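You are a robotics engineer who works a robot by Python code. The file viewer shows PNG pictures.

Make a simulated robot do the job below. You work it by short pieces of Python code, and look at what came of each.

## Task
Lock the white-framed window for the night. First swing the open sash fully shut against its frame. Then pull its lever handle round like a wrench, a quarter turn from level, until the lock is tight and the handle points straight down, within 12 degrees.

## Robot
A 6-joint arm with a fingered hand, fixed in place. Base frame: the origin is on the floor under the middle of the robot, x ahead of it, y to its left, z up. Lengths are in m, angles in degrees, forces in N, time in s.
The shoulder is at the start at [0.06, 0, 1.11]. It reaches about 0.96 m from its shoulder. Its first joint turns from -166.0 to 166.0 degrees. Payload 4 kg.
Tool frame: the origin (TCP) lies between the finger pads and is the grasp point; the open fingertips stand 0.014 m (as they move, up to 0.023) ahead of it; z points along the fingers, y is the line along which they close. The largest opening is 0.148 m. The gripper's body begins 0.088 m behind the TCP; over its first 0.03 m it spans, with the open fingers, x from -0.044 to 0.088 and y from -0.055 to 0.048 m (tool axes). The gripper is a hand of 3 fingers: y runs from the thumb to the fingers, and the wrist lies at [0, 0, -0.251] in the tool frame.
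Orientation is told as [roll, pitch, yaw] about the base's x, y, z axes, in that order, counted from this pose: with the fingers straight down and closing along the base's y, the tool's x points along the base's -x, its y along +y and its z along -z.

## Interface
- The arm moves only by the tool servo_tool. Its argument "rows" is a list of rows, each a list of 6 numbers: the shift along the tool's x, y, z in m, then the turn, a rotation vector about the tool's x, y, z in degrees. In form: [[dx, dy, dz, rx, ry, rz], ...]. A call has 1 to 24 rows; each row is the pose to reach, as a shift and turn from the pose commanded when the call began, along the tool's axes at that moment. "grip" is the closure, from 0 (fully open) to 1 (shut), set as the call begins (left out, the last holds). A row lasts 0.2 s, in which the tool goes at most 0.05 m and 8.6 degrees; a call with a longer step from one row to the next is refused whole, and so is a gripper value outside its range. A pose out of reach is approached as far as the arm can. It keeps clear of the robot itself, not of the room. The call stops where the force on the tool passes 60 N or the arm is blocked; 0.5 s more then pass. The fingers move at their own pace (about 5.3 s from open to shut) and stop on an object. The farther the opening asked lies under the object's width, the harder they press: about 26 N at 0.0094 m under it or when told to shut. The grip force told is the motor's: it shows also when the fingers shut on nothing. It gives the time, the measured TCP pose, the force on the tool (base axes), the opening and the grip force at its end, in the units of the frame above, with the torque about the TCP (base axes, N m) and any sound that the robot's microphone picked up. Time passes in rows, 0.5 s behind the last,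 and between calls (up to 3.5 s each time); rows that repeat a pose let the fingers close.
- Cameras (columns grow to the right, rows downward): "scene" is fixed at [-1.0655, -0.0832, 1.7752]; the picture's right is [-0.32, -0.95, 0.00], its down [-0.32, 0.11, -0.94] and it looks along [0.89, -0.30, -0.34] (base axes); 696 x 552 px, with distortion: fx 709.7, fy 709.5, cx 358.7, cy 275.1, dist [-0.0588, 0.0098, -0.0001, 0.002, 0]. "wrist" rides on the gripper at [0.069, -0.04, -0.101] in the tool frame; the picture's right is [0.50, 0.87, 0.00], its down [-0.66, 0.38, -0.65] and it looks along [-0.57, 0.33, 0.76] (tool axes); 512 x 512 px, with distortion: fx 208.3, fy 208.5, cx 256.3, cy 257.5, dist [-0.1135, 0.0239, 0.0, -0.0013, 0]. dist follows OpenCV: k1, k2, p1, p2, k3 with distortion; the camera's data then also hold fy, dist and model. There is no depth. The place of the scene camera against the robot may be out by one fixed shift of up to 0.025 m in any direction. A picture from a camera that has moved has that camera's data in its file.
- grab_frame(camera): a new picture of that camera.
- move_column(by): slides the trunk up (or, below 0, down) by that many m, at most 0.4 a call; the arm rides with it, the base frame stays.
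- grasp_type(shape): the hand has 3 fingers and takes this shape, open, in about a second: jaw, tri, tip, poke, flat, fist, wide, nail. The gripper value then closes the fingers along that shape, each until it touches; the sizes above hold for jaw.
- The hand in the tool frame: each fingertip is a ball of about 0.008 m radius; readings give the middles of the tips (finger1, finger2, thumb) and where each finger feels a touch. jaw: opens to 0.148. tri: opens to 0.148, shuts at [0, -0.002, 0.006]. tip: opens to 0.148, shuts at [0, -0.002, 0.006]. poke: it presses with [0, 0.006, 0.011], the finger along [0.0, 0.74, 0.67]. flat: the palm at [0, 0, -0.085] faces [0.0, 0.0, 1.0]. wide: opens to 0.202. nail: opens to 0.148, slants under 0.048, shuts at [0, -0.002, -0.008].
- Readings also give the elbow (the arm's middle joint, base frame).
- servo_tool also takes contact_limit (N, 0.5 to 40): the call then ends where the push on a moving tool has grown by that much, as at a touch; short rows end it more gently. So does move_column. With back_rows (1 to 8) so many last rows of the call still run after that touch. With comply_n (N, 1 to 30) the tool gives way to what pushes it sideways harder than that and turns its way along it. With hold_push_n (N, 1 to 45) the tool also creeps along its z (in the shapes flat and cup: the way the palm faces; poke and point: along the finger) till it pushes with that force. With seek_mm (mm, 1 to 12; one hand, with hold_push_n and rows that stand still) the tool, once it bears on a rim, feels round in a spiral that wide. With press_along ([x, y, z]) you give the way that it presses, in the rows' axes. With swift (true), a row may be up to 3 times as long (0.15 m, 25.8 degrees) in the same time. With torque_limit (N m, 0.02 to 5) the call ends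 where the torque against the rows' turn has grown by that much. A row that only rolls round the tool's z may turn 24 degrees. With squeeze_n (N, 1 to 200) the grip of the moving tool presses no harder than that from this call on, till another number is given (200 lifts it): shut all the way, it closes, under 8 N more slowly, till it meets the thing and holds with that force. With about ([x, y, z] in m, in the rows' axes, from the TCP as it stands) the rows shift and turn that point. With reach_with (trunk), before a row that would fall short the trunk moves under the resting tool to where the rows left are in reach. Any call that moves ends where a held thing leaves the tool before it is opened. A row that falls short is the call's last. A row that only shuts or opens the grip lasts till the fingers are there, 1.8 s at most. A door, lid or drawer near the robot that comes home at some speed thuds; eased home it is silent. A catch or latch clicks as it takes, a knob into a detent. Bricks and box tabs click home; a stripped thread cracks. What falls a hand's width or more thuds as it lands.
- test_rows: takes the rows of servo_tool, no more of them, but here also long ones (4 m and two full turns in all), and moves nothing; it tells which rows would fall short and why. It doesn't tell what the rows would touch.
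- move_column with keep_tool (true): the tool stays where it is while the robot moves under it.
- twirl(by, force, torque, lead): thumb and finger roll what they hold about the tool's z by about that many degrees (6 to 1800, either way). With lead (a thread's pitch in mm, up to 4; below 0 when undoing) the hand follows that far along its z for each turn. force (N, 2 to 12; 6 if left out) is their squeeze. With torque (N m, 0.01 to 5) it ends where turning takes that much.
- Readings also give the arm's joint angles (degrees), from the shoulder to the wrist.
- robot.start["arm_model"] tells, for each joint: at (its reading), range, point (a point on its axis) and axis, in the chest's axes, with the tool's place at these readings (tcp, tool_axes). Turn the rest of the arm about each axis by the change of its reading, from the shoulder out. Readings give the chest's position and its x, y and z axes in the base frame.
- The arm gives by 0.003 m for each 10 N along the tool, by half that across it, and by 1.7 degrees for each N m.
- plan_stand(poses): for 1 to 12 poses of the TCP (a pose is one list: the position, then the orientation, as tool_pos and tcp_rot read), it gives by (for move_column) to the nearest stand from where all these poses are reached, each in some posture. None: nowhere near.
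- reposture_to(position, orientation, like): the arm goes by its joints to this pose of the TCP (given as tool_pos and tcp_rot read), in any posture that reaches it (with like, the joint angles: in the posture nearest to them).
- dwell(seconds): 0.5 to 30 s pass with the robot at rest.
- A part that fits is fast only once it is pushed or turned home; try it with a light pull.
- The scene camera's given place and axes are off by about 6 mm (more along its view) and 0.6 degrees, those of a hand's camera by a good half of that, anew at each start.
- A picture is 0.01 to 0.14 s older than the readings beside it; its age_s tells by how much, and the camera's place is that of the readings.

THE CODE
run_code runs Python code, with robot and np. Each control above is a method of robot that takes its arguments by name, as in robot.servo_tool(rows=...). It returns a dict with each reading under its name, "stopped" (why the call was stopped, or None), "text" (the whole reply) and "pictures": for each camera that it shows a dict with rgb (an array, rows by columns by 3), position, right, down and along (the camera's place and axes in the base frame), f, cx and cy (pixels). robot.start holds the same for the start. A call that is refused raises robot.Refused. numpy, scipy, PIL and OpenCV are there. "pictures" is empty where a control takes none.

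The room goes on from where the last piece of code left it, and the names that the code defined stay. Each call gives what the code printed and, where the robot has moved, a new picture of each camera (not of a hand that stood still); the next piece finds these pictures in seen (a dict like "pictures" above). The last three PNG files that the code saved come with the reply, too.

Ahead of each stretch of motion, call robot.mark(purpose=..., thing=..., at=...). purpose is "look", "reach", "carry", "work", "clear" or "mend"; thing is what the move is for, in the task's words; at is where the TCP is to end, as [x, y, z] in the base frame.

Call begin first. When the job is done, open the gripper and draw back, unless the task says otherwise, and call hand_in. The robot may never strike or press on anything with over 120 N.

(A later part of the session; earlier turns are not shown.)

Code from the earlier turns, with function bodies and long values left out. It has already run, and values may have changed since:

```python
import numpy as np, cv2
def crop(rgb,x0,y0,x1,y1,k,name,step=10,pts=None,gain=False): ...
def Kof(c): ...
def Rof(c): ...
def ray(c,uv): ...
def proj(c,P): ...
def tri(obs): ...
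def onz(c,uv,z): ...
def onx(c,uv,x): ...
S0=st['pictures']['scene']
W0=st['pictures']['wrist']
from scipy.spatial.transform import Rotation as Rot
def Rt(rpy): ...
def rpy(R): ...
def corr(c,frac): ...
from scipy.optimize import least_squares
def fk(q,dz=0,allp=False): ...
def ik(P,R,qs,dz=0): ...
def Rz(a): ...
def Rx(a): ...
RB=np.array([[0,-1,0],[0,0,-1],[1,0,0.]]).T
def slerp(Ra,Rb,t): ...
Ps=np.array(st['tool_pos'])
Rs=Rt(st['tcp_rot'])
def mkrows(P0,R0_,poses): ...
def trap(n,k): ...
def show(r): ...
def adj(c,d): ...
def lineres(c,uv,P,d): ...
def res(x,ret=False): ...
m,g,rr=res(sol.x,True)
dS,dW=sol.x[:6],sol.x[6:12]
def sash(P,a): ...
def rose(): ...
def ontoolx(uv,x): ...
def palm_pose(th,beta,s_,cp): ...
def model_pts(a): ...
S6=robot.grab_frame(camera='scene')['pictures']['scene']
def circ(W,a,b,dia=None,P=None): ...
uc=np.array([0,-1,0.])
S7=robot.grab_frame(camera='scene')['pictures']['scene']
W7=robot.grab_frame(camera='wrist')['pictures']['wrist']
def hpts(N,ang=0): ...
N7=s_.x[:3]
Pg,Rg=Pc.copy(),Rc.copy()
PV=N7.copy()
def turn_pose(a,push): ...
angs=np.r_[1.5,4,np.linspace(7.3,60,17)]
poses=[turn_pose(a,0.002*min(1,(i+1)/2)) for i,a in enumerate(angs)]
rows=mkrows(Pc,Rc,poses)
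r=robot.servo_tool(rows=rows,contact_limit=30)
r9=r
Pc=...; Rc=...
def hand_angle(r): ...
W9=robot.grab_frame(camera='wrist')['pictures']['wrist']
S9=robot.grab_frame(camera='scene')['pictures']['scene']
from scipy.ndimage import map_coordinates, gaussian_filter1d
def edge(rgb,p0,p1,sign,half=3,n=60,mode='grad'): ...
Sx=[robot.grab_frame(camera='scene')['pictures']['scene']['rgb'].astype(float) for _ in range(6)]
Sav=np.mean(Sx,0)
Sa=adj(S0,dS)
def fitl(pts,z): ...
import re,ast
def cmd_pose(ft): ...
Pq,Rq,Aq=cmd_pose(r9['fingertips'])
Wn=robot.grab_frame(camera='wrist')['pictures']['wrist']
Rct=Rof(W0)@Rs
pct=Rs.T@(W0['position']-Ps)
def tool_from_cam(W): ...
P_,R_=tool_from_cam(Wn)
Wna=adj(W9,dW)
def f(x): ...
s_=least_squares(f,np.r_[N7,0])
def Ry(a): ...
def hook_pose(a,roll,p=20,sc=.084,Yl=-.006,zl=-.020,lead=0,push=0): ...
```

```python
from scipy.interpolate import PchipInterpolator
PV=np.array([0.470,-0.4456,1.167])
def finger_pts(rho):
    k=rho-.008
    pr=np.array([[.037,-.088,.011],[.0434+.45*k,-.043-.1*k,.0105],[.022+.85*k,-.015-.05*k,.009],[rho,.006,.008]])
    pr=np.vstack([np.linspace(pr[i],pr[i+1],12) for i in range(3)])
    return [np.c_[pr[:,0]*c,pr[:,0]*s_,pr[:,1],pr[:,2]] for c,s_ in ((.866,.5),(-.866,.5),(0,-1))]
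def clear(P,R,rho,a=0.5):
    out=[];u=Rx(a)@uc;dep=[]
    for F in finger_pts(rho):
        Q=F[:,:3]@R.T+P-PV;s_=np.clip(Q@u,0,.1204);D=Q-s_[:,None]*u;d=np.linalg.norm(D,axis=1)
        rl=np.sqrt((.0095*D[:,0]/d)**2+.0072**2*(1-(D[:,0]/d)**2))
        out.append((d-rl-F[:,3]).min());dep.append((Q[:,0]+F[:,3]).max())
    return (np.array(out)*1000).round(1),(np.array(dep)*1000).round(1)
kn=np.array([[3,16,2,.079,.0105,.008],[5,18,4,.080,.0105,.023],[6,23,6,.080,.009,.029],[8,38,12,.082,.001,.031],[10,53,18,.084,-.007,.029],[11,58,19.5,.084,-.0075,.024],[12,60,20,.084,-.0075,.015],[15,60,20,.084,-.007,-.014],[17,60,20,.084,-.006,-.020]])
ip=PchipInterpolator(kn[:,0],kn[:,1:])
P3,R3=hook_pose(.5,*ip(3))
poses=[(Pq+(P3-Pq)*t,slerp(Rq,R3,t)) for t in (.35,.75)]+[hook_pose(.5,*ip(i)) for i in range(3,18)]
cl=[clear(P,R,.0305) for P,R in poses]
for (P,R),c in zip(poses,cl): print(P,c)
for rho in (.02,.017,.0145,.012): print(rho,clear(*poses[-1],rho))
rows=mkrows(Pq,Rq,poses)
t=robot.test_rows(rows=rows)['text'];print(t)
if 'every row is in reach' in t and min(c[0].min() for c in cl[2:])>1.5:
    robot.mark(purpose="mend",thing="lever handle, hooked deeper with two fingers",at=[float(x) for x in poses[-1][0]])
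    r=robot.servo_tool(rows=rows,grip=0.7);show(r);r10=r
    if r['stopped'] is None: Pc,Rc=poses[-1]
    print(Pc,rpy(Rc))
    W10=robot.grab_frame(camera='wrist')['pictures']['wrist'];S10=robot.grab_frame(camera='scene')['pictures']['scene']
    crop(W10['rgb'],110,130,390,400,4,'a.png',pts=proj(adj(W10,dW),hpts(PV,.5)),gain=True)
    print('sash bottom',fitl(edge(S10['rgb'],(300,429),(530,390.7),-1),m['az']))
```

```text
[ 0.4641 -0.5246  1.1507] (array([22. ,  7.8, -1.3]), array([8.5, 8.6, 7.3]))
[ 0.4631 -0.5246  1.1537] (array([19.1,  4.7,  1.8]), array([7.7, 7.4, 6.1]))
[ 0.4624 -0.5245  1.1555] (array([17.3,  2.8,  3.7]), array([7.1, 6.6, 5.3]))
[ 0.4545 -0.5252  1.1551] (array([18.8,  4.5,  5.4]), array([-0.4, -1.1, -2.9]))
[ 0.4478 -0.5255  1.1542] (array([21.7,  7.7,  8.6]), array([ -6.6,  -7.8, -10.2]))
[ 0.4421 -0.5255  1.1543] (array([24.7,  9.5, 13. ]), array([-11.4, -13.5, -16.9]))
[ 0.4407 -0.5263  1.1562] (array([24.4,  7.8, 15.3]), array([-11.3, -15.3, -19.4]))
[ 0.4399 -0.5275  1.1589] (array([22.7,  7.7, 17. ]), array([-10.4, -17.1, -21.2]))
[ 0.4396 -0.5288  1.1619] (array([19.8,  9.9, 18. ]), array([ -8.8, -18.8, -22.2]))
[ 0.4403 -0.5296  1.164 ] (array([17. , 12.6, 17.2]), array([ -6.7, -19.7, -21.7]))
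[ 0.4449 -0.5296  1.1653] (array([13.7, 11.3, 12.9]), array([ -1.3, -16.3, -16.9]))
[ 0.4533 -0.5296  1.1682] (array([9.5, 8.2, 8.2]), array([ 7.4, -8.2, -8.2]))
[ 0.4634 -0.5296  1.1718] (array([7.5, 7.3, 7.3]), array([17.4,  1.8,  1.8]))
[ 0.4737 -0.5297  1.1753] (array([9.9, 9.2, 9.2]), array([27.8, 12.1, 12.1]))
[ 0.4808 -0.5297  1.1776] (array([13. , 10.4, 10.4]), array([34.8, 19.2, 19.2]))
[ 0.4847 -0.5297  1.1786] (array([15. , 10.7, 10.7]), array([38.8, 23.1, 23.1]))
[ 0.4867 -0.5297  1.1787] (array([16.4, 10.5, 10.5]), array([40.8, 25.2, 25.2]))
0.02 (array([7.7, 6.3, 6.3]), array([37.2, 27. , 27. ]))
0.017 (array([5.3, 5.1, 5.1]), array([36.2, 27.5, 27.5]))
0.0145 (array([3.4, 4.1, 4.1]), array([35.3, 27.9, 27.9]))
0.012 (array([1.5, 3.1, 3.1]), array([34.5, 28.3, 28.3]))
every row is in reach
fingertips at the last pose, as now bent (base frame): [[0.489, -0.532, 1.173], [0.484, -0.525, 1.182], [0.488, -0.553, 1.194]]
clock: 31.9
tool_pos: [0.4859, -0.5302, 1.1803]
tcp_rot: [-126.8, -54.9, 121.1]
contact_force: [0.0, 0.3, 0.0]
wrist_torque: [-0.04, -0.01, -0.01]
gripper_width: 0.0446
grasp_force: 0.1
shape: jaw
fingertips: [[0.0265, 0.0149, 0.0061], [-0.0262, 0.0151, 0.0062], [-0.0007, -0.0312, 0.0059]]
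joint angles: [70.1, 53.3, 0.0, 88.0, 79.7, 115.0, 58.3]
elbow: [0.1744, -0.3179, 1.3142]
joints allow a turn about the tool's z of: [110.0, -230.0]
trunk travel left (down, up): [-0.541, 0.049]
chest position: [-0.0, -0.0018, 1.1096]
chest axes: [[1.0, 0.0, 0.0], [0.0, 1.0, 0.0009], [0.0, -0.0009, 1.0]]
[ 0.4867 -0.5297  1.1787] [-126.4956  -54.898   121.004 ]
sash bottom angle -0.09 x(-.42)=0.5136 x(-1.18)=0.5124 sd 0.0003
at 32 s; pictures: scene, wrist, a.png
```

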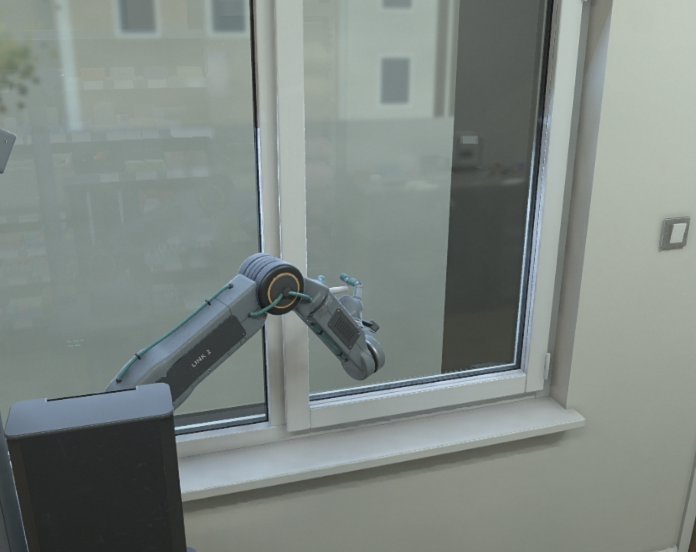

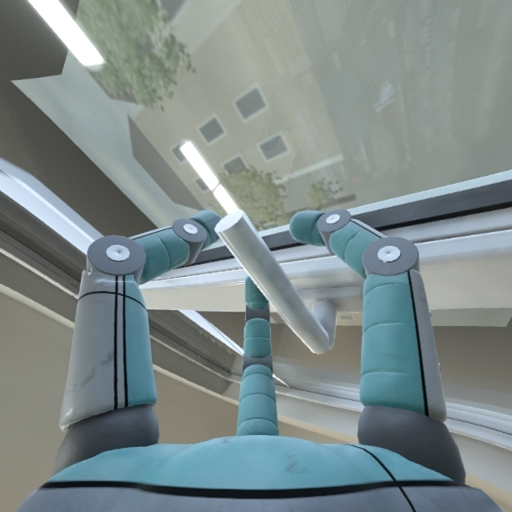

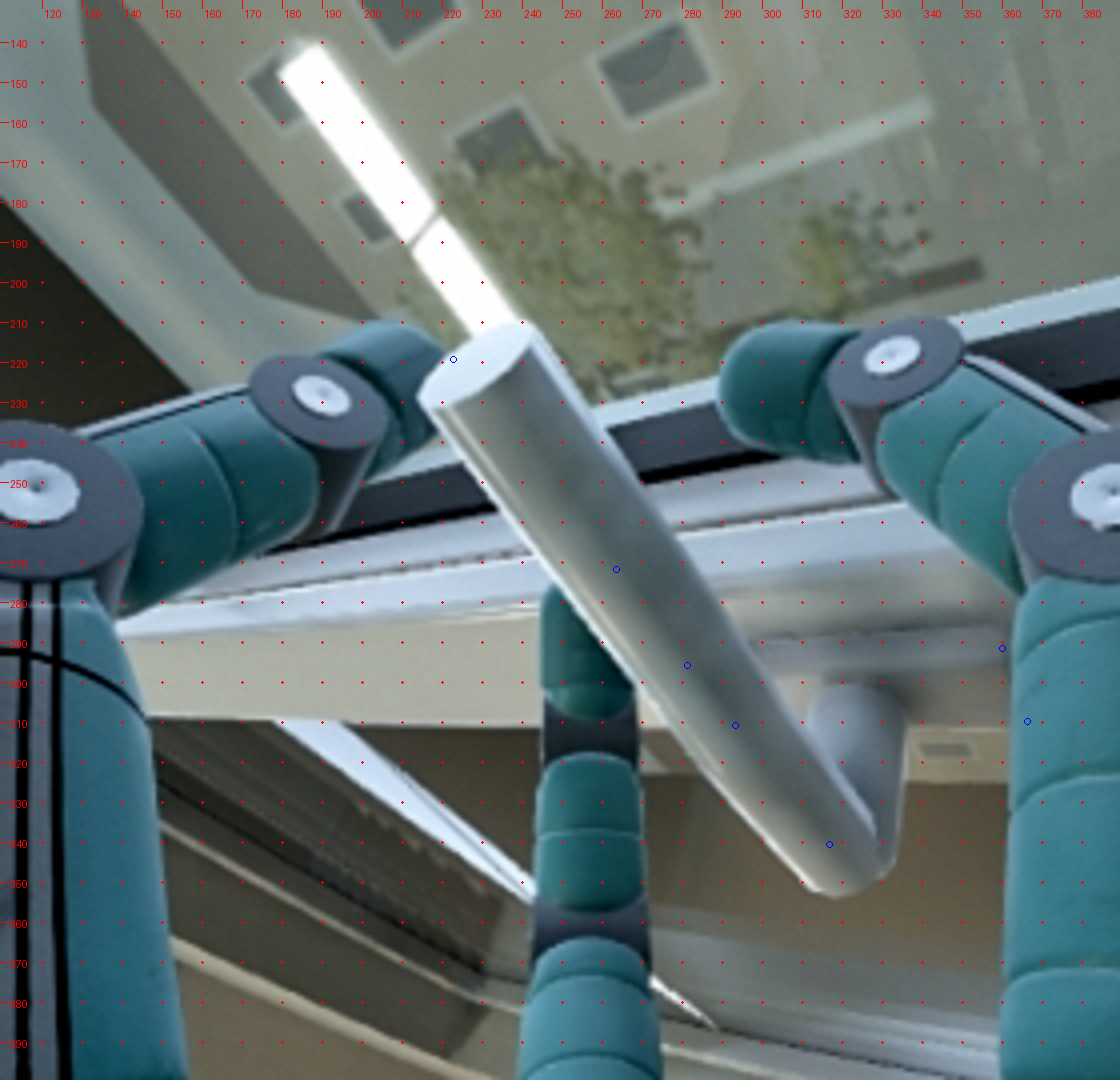

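```python
sched=[(.5,.001,0),(.5,.002,0),(.5,.0035,0),(.5,.006,0),(.5,.010,.0005),(.5,.0145,.001),(.7,.019,.0015),(1.7,.022,.002),(3.7,.024,.002)]+[(a,.025,.002) for a in np.linspace(6.2,40,12)]
poses=[hook_pose(a,60,lead=l,push=p) for a,l,p in sched]
rows=mkrows(Pc,Rc,poses)
robot.mark(purpose="work",thing="lever handle, pulled round to point straight down",at=[float(x) for x in poses[-1][0]])
r=robot.servo_tool(rows=rows,grip=0.88,contact_limit=40);show(r);r11=r
if r['stopped'] is None: Pc,Rc=poses[-1]
print(Pc,rpy(Rc))
W11=robot.grab_frame(camera='wrist')['pictures']['wrist'];S11=robot.grab_frame(camera='scene')['pictures']['scene']
arc=lambda A:[PV+m['L']*Rx(a)@uc for a in A]
crop(W11['rgb'],110,130,390,400,4,'a.png',pts=proj(adj(W11,dW),[PV]+arc(range(0,61,5))),gain=True)
crop(S11['rgb'],260,240,400,400,7,'b.png',pts=proj(adj(S11,dS),[PV]+arc(range(0,91,10))),gain=True)
print('sash bottom',fitl(edge(S11['rgb'],(300,429),(530,390.7),-1),m['az']))
```

```text
clock: 37.4
tool_pos: [0.4846, -0.5098, 1.1135]
tcp_rot: [145.5, -70.9, -157.0]
contact_force: [-0.7, -19.7, 21.9]
wrist_torque: [-0.25, 0.31, 0.28]
gripper_width: 0.0169
grasp_force: 0.1
shape: jaw
fingertips: [[0.0138, 0.0075, 0.0061], [-0.0148, 0.0095, 0.0064], [0.0003, -0.0176, 0.0062]]
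touch: [-, [-0.0251, 0.0208, -0.0111], [0.0051, -0.025, -0.0134]]
joint angles: [67.1, 52.6, 0.0, 104.1, 92.4, 111.4, 83.4]
elbow: [0.1866, -0.3099, 1.317]
joints allow a turn about the tool's z of: [90.0, -250.0]
trunk travel left (down, up): [-0.541, 0.049]
chest position: [-0.0019, -0.0026, 1.1087]
chest axes: [[1.0, -0.0001, 0.0012], [0.0001, 1.0, 0.0018], [-0.0012, -0.0018, 1.0]]
[ 0.4887 -0.5019  1.1034] [ 143.0958  -70.8738 -154.6898]
sash bottom angle -0.11 x(-.42)=0.5138 x(-1.18)=0.5123 sd 0.0003
at 37 s; pictures: scene, wrist, a.png, b.png
```

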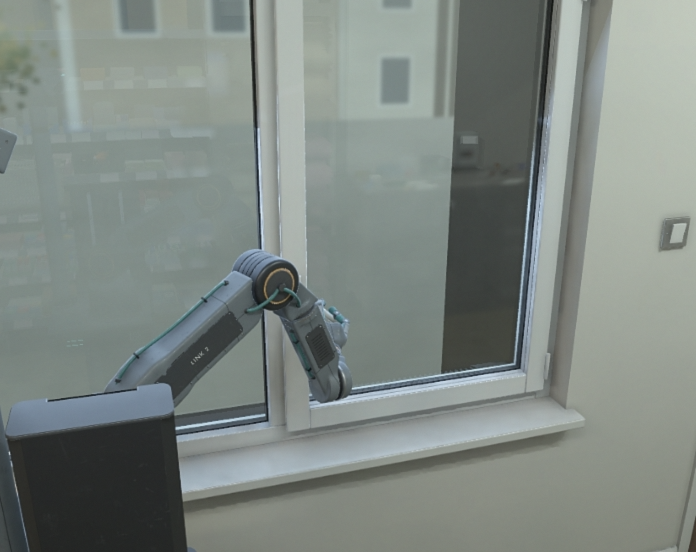

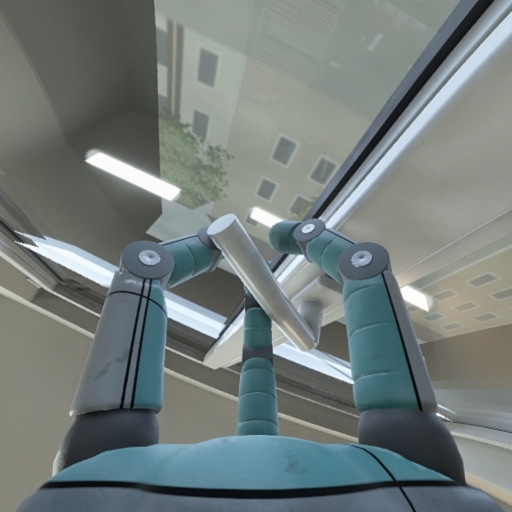

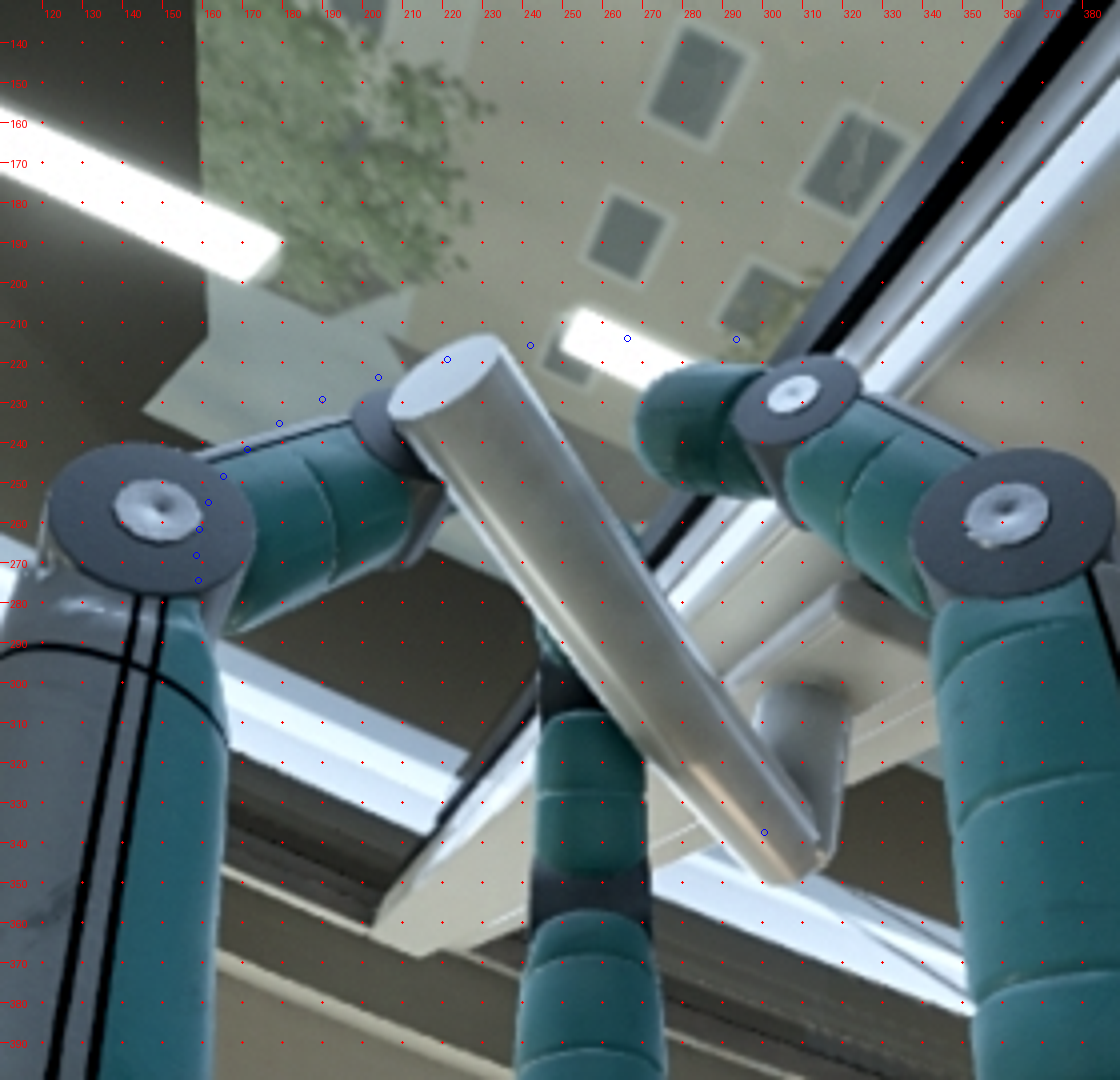

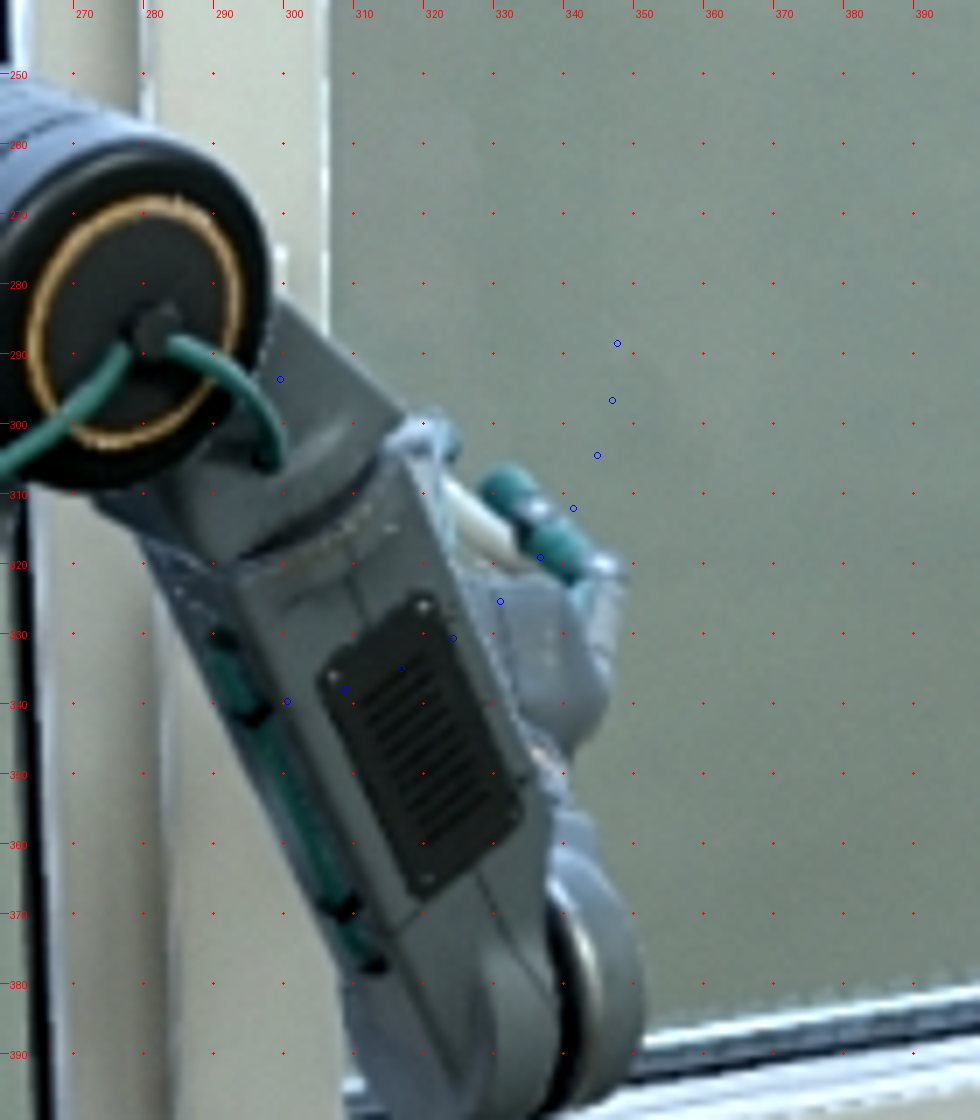

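```python
T=np.array(r11['fingertips'])@Rt(r11['tcp_rot']).T+r11['tool_pos'];print('tip fronts x',T[:,0]+.008,'stile x',PV[0]+m['d'])
A=np.r_[41.5,np.linspace(44,82,15),84,85.7,87,88]
poses=[hook_pose(a,60,lead=.025,push=.002) for a in A]
rows=mkrows(Pc,Rc,poses)
t=robot.test_rows(rows=rows)['text'];print(t)
if 'every row is in reach' in t and T[:,0].max()+.008<PV[0]+m['d']-.003:
    robot.mark(purpose="work",thing="lever handle, pulled round to point straight down",at=[float(x) for x in poses[-1][0]])
    r=robot.servo_tool(rows=rows,contact_limit=22);show(r);r12=r
    if r['stopped'] is None: Pc,Rc=poses[-1]
    print(Pc,rpy(Rc))
    W12=robot.grab_frame(camera='wrist')['pictures']['wrist'];S12=robot.grab_frame(camera='scene')['pictures']['scene']
    crop(W12['rgb'],110,130,390,400,4,'a.png',pts=proj(adj(W12,dW),[PV]+arc(range(60,101,5))),gain=True)
    print(dict(zip(range(60,101,5),proj(adj(W12,dW),arc(range(60,101,5))).round(1))))
    crop(S12['rgb'],240,240,380,400,7,'b.png',pts=proj(adj(S12,dS),[PV]+arc(range(0,91,10))),gain=True)
    print('sash bottom',fitl(edge(S12['rgb'],(300,429),(530,390.7),-1),m['az']))
```

```text
tip fronts x [0.5038 0.4958 0.4955] stile x 0.5131894206450149
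every row is in reach
fingertips at the last pose, as now bent (base frame): [[0.499, -0.423, 1.082], [0.491, -0.445, 1.098], [0.491, -0.446, 1.068]]
clock: 41.2
tool_pos: [0.4864, -0.4641, 1.0858]
tcp_rot: [97.1, -42.5, -114.4]
contact_force: [-0.8, -8.7, -0.6]
wrist_torque: [0.04, -0.07, 0.11]
gripper_width: 0.0153
grasp_force: 0.2
shape: jaw
fingertips: [[0.0138, 0.0075, 0.0061], [-0.0107, 0.0081, 0.0048], [0.0002, -0.0072, 0.0015]]
touch: [-, [-0.0213, 0.0202, -0.0131], [0.0039, -0.0133, -0.0121]]
joint angles: [63.4, 45.8, 0.0, 119.2, 104.5, 101.8, 115.9]
elbow: [0.1977, -0.2727, 1.3564]
joints allow a turn about the tool's z of: [50.0, -280.0]
trunk travel left (down, up): [-0.541, 0.049]
chest position: [0.0001, -0.001, 1.1088]
chest axes: [[1.0, 0.0009, 0.0001], [-0.0009, 1.0, 0.0016], [-0.0001, -0.0016, 1.0]]
stopped in row 16: the force on the tool changed by as much as was asked; the commanded pose now lies on the row's line, as far along as the tool got
[ 0.4887 -0.5019  1.1034] [ 143.0958  -70.8738 -154.6898]
{60: array([164.7, 246.5]), 65: array([171.6, 240.2]), 70: array([181. , 234.1]), 75: array([193.4, 228.5]), 80: array([209.1, 223.6]), 85: array([228.3, 219.8]), 90: array([251.1, 217.4]), 95: array([277.4, 216.9]), 100: array([306.4, 218.6])}
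sash bottom angle -0.09 x(-.42)=0.5137 x(-1.18)=0.5124 sd 0.0003
at 41 s; pictures: scene, wrist, a.png, b.png
```

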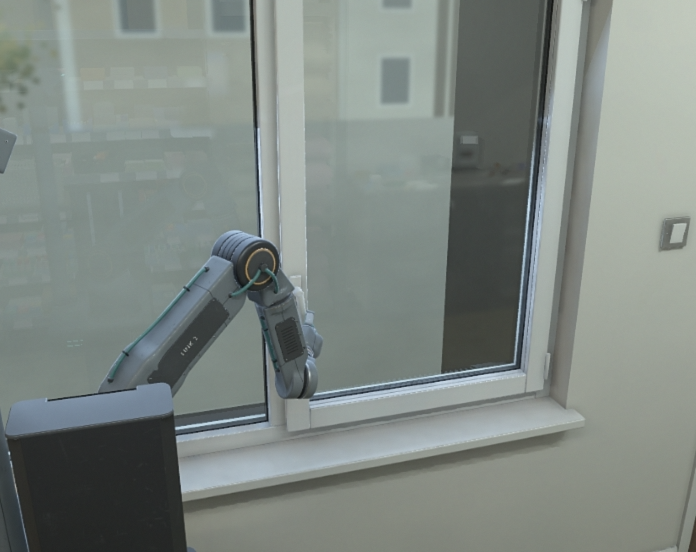

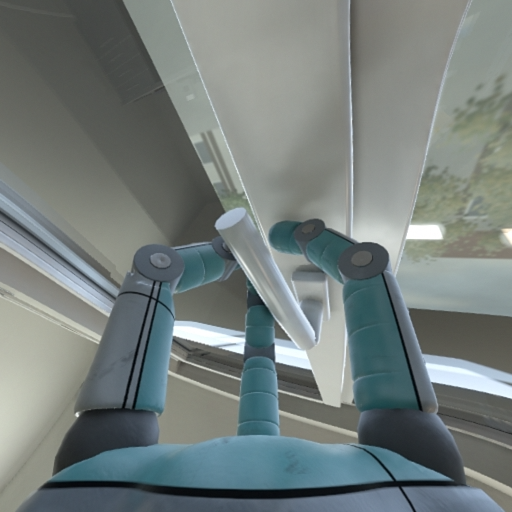

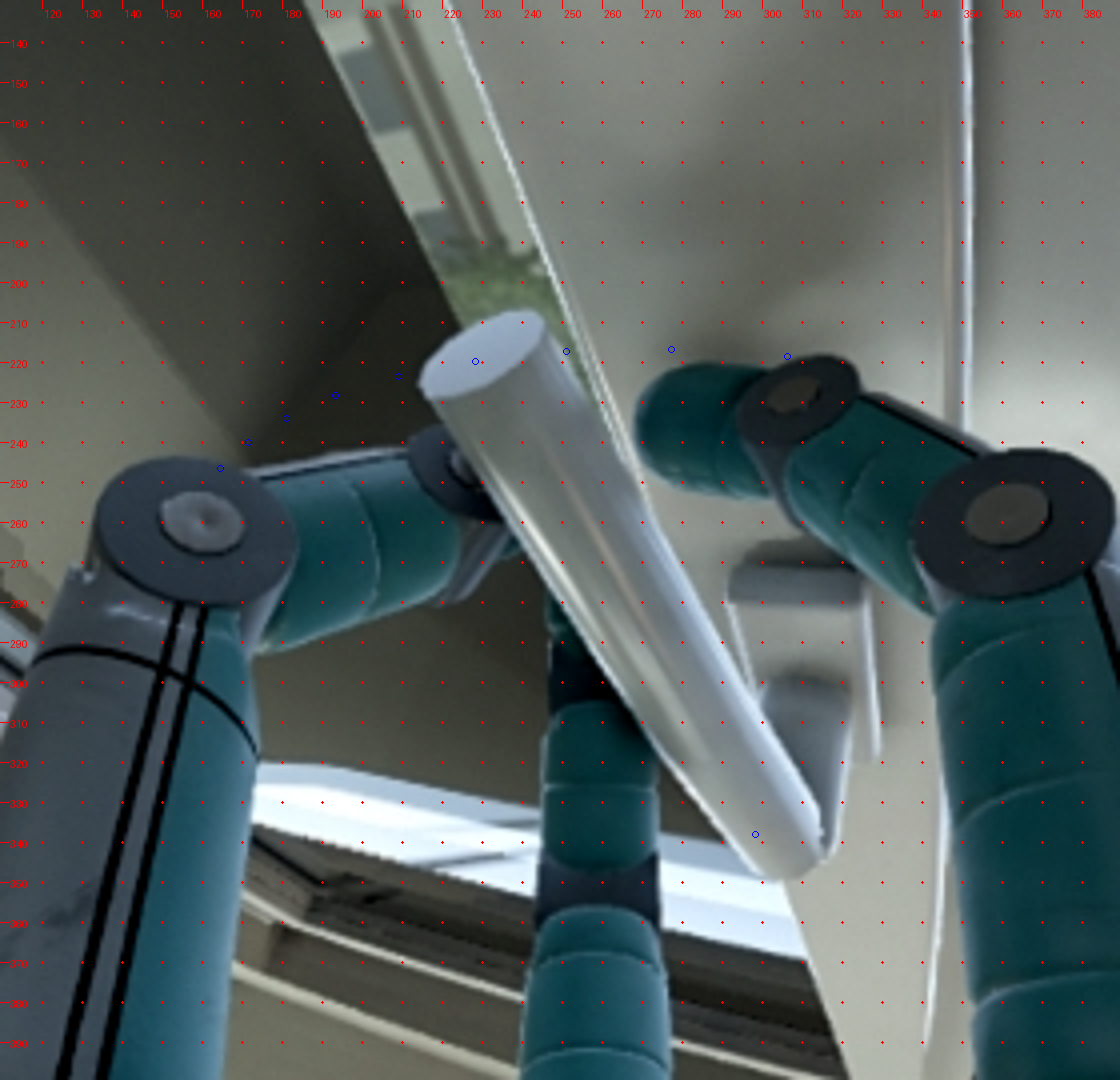

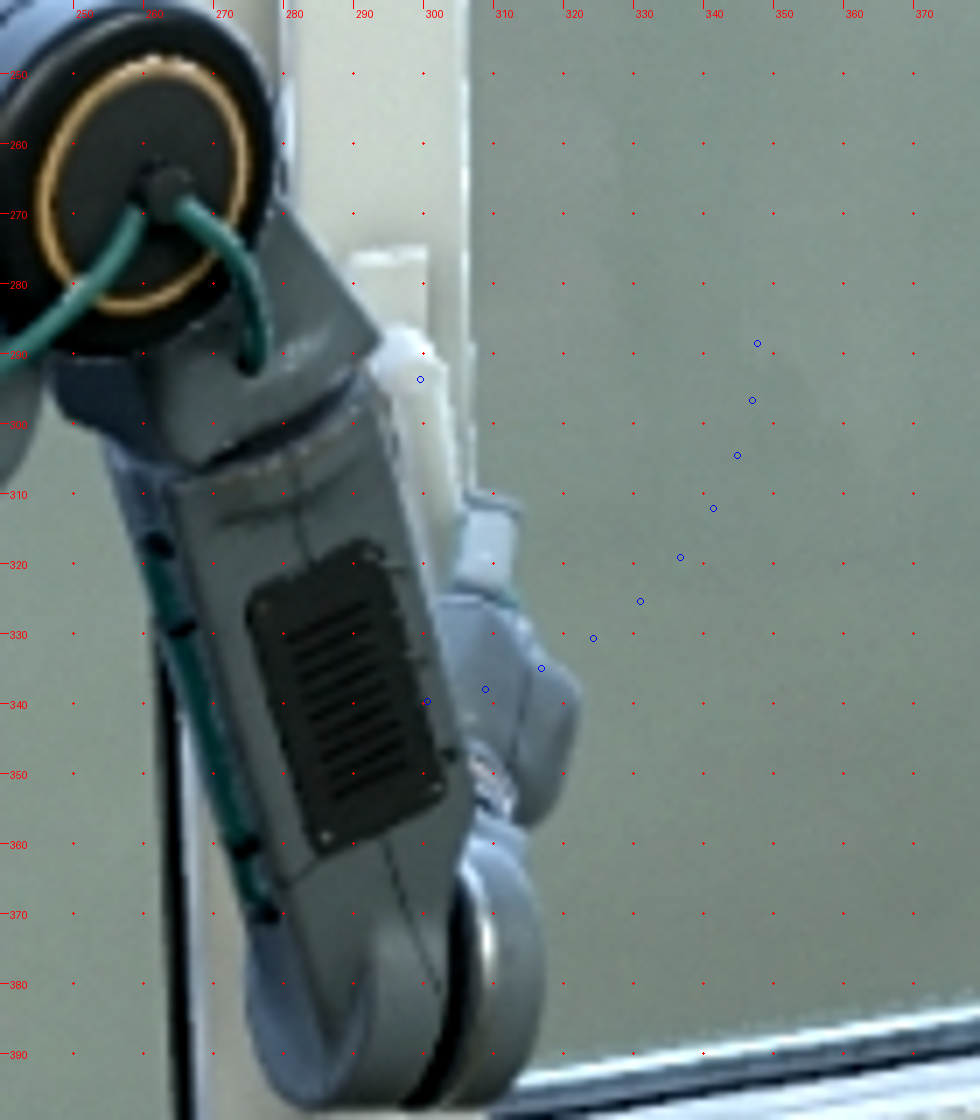

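```python
Wa=adj(W12,dW)
def f(x):
    p=proj(Wa,hpts(x[:3],x[3]))
    return np.r_[p[2]-(230,218.3),(p[0]-(306,339))*.5,p[5]-(291.5,280),p[3]-(324.5,281),p[4]-(329,319),(x[:3]-PV)/.004]
s_=least_squares(f,np.r_[PV,85]);print(s_.x,s_.fun.round(1))
Pq,Rq,_=cmd_pose(r12['fingertips'])
def f(x):
    P,R=hook_pose(x[0],60,lead=x[1],push=x[2],sc=x[3]);return np.r_[(P-Pq)*1000,Rot.from_matrix(R@Rq.T).as_rotvec(degrees=True)]
xq=least_squares(f,[75,.02,0,.084]);print(Pq,xq.x,xq.fun)
Pe,Re=hook_pose(89.5,60,lead=.025,push=.002)
xe=np.array([89.5,.025,.002,.084])
v=np.array([2,3.5,4,4,4,3.5,3,2.5,2,1.5,1]);tt=np.cumsum(v)/v.sum()
poses=[hook_pose(x[0],60,lead=x[1],push=x[2],sc=x[3]) for x in [xq.x+(xe-xq.x)*t for t in tt]]
rows=mkrows(Pq,Rq,poses);print(np.array(rows))
robot.mark(purpose="work",thing="lever handle, pulled tight to straight down",at=[float(x) for x in Pe])
r=robot.servo_tool(rows=rows,contact_limit=38);show(r);r13=r
if r['stopped'] is None: Pc,Rc=poses[-1]
print(Pe,rpy(Re))
W13=robot.grab_frame(camera='wrist')['pictures']['wrist'];S13=robot.grab_frame(camera='scene')['pictures']['scene']
crop(W13['rgb'],110,130,390,400,4,'a.png',pts=proj(adj(W13,dW),[PV]+arc(range(70,106,5))),gain=True)
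print(dict(zip(range(70,106,5),proj(adj(W13,dW),arc(range(70,106,5))).round(1))))
crop(S13['rgb'],240,240,380,400,7,'b.png',pts=proj(adj(S13,dS),[PV]+arc(range(0,91,10))),gain=True)
print('sash bottom',fitl(edge(S13['rgb'],(300,429),(530,390.7),-1),m['az']))
```

```text
[ 0.4704 -0.4399  1.1664 82.6253] [ 0.1  0.7 -0.2 -0.3 -1.5 -1.7  1.  -0.4  0.1  1.3  0.1  1.4 -0.2]
[ 0.4864 -0.4614  1.0851] [76.2999  0.0165 -0.0004  0.0833] [ 0.     -0.      0.      0.      0.3489  0.2631]
[[ 0.0015  0.0009 -0.0005  0.3114  0.5679  0.7048]
 [ 0.004   0.0025 -0.0013  0.7582  0.8217  2.1037]
 [ 0.0069  0.0045 -0.0023  1.2688  1.1116  3.7025]
 [ 0.0096  0.0066 -0.0032  1.7794  1.4015  5.3014]
 [ 0.0123  0.0088 -0.0042  2.29    1.6914  6.9002]
 [ 0.0146  0.0108 -0.005   2.7368  1.9449  8.2992]
 [ 0.0165  0.0126 -0.0057  3.1197  2.1622  9.4983]
 [ 0.0181  0.0141 -0.0062  3.4389  2.3432 10.4976]
 [ 0.0193  0.0154 -0.0067  3.6942  2.4881 11.2971]
 [ 0.0202  0.0164 -0.007   3.8856  2.5967 11.8967]
 [ 0.0207  0.017  -0.0073  4.0133  2.6691 12.2964]]
clock: 44.1
tool_pos: [0.4843, -0.4459, 1.0865]
tcp_rot: [90.7, -31.5, -110.3]
contact_force: [-4.5, -30.7, 4.8]
wrist_torque: [-0.56, 0.18, 0.43]
gripper_width: 0.0198
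grasp_force: 3.9
shape: jaw
fingertips: [[0.0077, 0.0044, 0.0018], [-0.0138, 0.0043, 0.0036], [-0.0004, -0.0211, 0.0073]]
touch: [-, [-0.0229, 0.017, -0.01], [0.0044, -0.0287, -0.0129]]
joint angles: [61.9, 41.6, 0.0, 123.7, 108.5, 95.5, 129.5]
elbow: [0.1957, -0.2565, 1.3783]
joints allow a turn about the tool's z of: [40.0, -300.0]
trunk travel left (down, up): [-0.541, 0.049]
chest position: [-0.001, -0.0041, 1.1091]
chest axes: [[1.0, -0.0002, 0.0008], [0.0002, 1.0, 0.0034], [-0.0008, -0.0034, 1.0]]
[ 0.4887 -0.4338  1.0829] [  90.1984  -30.4697 -110.0999]
{70: array([161.7, 245.2]), 75: array([167.6, 238.4]), 80: array([175.9, 231.8]), 85: array([186.9, 225.6]), 90: array([201. , 219.9]), 95: array([218.5, 215.2]), 100: array([239.5, 211.7]), 105: array([264.1, 210. ])}
sash bottom angle -0.09 x(-.42)=0.5137 x(-1.18)=0.5125 sd 0.0003
at 44 s; pictures: scene, wrist, a.png, b.png
```

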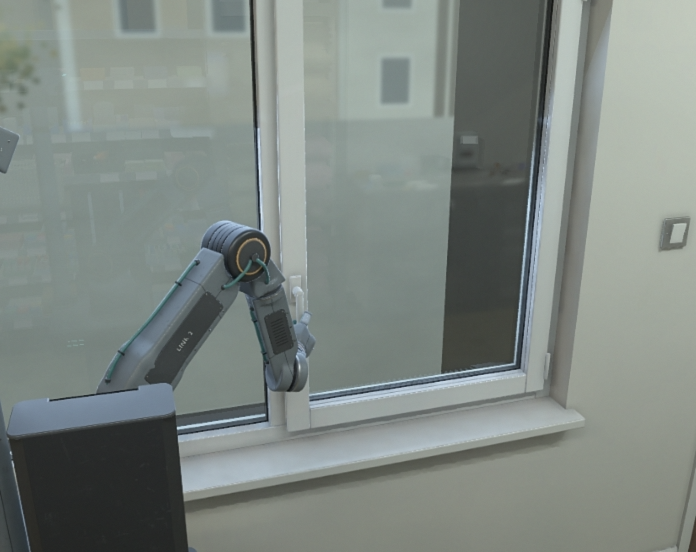

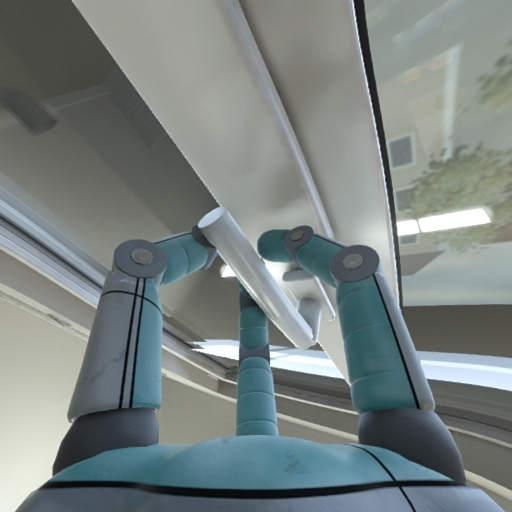

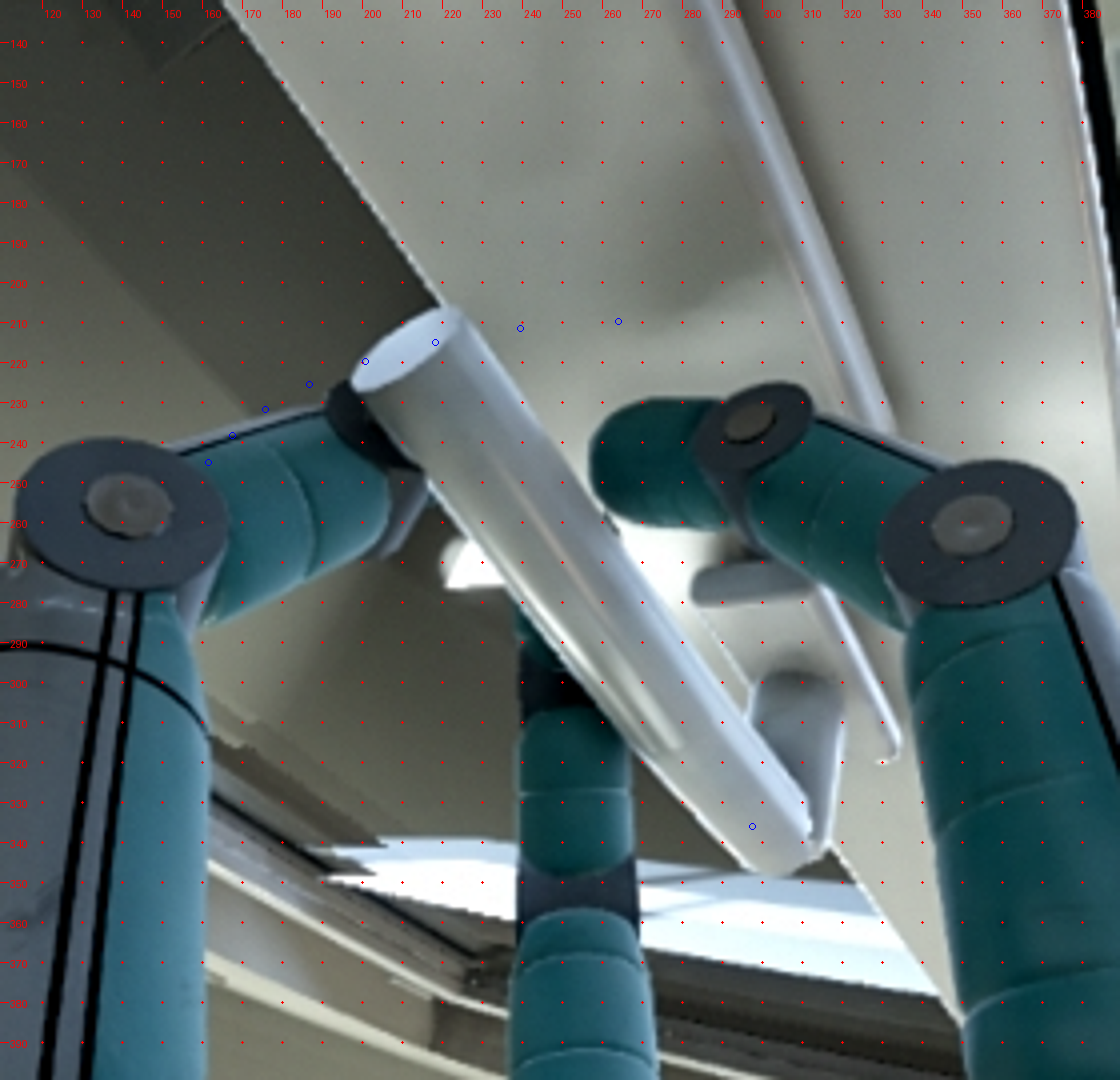

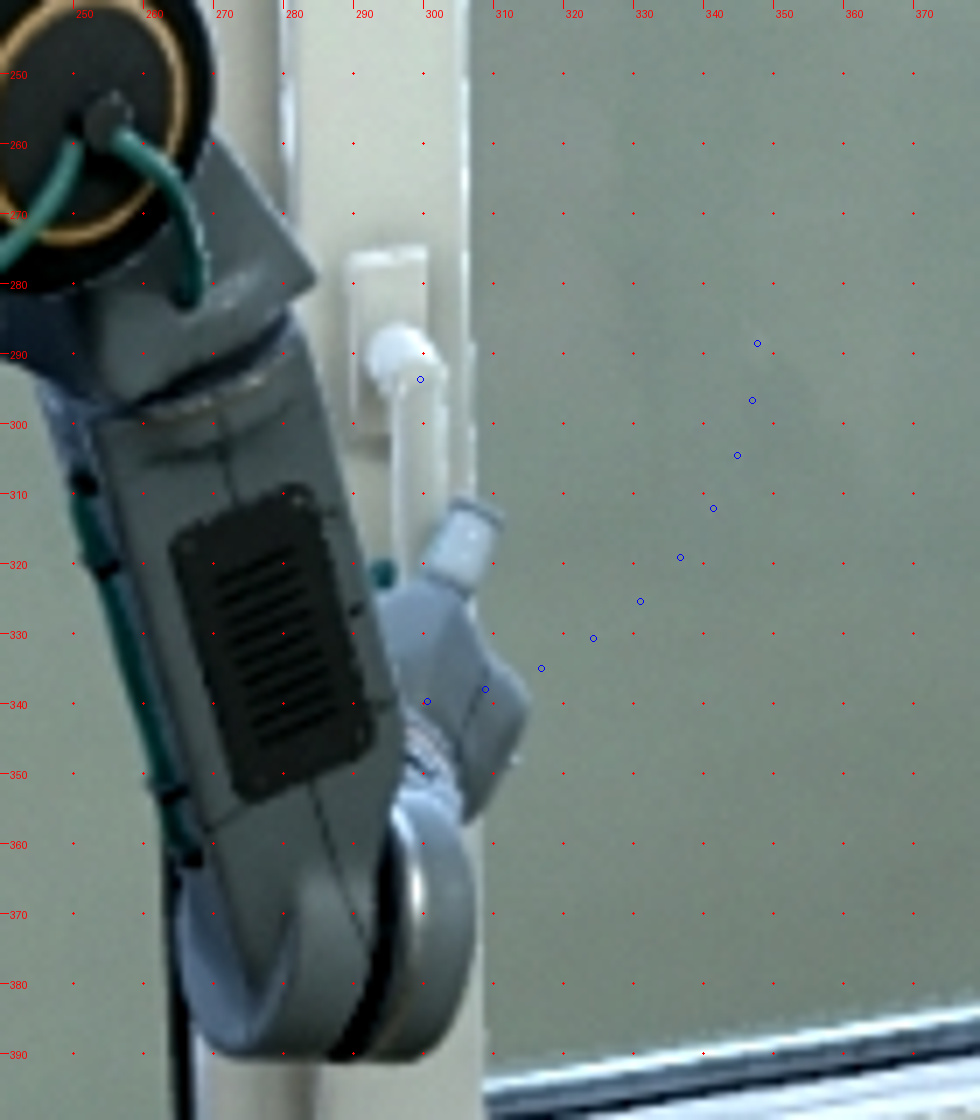

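```python
Wa=adj(W13,dW)
def f(x):
    p=proj(Wa,hpts(x[:3],x[3]))
    return np.r_[p[2]-(211,216.7),(p[0]-(305,337.5))*.5,p[5]-(283,281),p[4]-(334,319),(x[:3]-PV)/.004]
s_=least_squares(f,np.r_[PV,85]);print(s_.x,s_.fun.round(1))
kn=np.array([[0,.025,.002,-.020],[1,.021,.001,-.020],[3,.007,-.002,-.020],[4,.003,-.003,-.020],[5,.002,-.003,-.017],[7,.002,-.003,.002],[9,.002,-.003,.04],[13,.002,-.003,.13],[16,.002,-.003,.155]])
ip=PchipInterpolator(kn[:,0],kn[:,1:])
poses=[hook_pose(89.5,60,lead=x[0],push=x[1],zl=x[2]) for x in ip(np.arange(1,17))]
for i,(P,R) in enumerate(poses): print(P,clear(P,R,min(.082,.017+.0028*(i+1.5)),a=92))
rows=mkrows(Pc,Rc,poses)
t=robot.test_rows(rows=rows)['text'];print(t)
if 'every row is in reach' in t and abs(s_.x[3]-90)<2.5:
    robot.mark(purpose="clear",thing="lever handle",at=[float(x) for x in poses[-1][0]])
    r=robot.servo_tool(rows=rows,grip=0.0);show(r);r14=r
    W14=robot.grab_frame(camera='wrist')['pictures']['wrist'];S14=robot.grab_frame(camera='scene')['pictures']['scene']
    pts=proj(adj(W14,dW),hpts(s_.x[:3],90));print(pts);c=pts[:3].mean(0).astype(int)
    crop(W14['rgb'],c[0]-70,c[1]-60,c[0]+70,c[1]+80,8,'a.png',pts=pts,gain=True)
    crop(S14['rgb'],240,240,380,400,7,'b.png',pts=proj(adj(S14,dS),[PV]+arc([78,90,102])),gain=True)
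    print('sash bottom',fitl(edge(S14['rgb'],(360,419),(530,390.7),-1),m['az']))
```

```text
[ 0.4689 -0.4397  1.1668 90.6912] [ 0.2  0.7 -0.3  0.2 -1.6 -1.7  1.4  0.3 -0.3  1.5 -0. ]
[ 0.4877 -0.4378  1.0829] (array([ 21.3, -12. ,  -9.4]), array([38.6, 27.8, 27.8]))
[ 0.4862 -0.4448  1.083 ] (array([17.8, -3.6, -1. ]), array([38.1, 25.8, 25.8]))
[ 0.4847 -0.4518  1.0831] (array([14.2,  4.6,  7.4]), array([37.5, 23.8, 23.8]))
[ 0.4837 -0.4558  1.0831] (array([13. ,  9.8, 12.7]), array([37.5, 22.3, 22.3]))
[ 0.4809 -0.4558  1.0831] (array([13.5, 11.4, 14.4]), array([35.6, 19. , 19. ]))
[ 0.474  -0.4533  1.0831] (array([13.3, 11.3, 14.3]), array([29.6, 11.6, 11.6]))
[ 0.4631 -0.4493  1.083 ] (array([13.8, 10.8, 13.6]), array([19.7,  0.2,  0.2]))
[ 0.447  -0.4435  1.083 ] (array([20.4, 15.1, 17.4]), array([  4.6, -16.3, -16.3]))
[ 0.4274 -0.4363  1.0829] (array([34.7, 29.5, 30.7]), array([-14.1, -36.5, -36.5]))
[ 0.4055 -0.4283  1.0828] (array([54.4, 49.8, 50.4]), array([-35. , -58.8, -58.8]))
[ 0.3811 -0.4194  1.0828] (array([78.2, 74.2, 74.5]), array([-58.5, -83.7, -83.7]))
[ 0.3587 -0.4113  1.0827] (array([101. ,  97.3,  97.5]), array([ -79.9, -106.6, -106.6]))
[ 0.3428 -0.4055  1.0826] (array([117.8, 114. , 114.2]), array([ -94.8, -122.9, -122.9]))
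[ 0.3322 -0.4017  1.0826] (array([129.3, 125.2, 125.6]), array([-104.5, -134. , -134. ]))
[ 0.3238 -0.3986  1.0826] (array([138.6, 134.2, 134.7]), array([-111.9, -142.8, -142.8]))
[ 0.3193 -0.397   1.0826] (array([144.1, 139.2, 140. ]), array([-115.5, -147.9, -147.9]))
every row is in reach
fingertips at the last pose, as now bent (base frame): [[0.324, -0.389, 1.083], [0.319, -0.408, 1.093], [0.322, -0.41, 1.065]]
clock: 47.8
tool_pos: [0.3183, -0.3971, 1.0825]
tcp_rot: [90.2, -30.4, -110.0]
contact_force: [0.0, 0.0, 0.1]
wrist_torque: [0.0, 0.02, 0.01]
gripper_width: 0.1467
grasp_force: 0.0
shape: jaw
fingertips: [[0.0706, 0.0409, 0.0063], [-0.0705, 0.0411, 0.0062], [-0.0001, -0.0813, 0.0056]]
joint angles: [85.7, 38.2, 0.0, 141.4, 78.9, 109.4, 114.8]
elbow: [0.0807, -0.2708, 1.3937]
joints allow a turn about the tool's z of: [50.0, -280.0]
trunk travel left (down, up): [-0.541, 0.049]
chest position: [-0.0001, 0.0001, 1.1087]
chest axes: [[1.0, 0.0, 0.0004], [0.0, 1.0, 0.0005], [-0.0004, -0.0005, 1.0]]
[[291.3994 219.1859]
 [261.7762 164.2518]
 [246.0373 135.9153]
 [294.9641 183.4218]
 [311.9152 220.0752]
 [277.8011 189.3616]
 [295.9303 223.8383]]
sash bottom angle -0.11 x(-.42)=0.5138 x(-1.18)=0.5123 sd 0.0003
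at 48 s; pictures: scene, wrist, a.png, b.png
```

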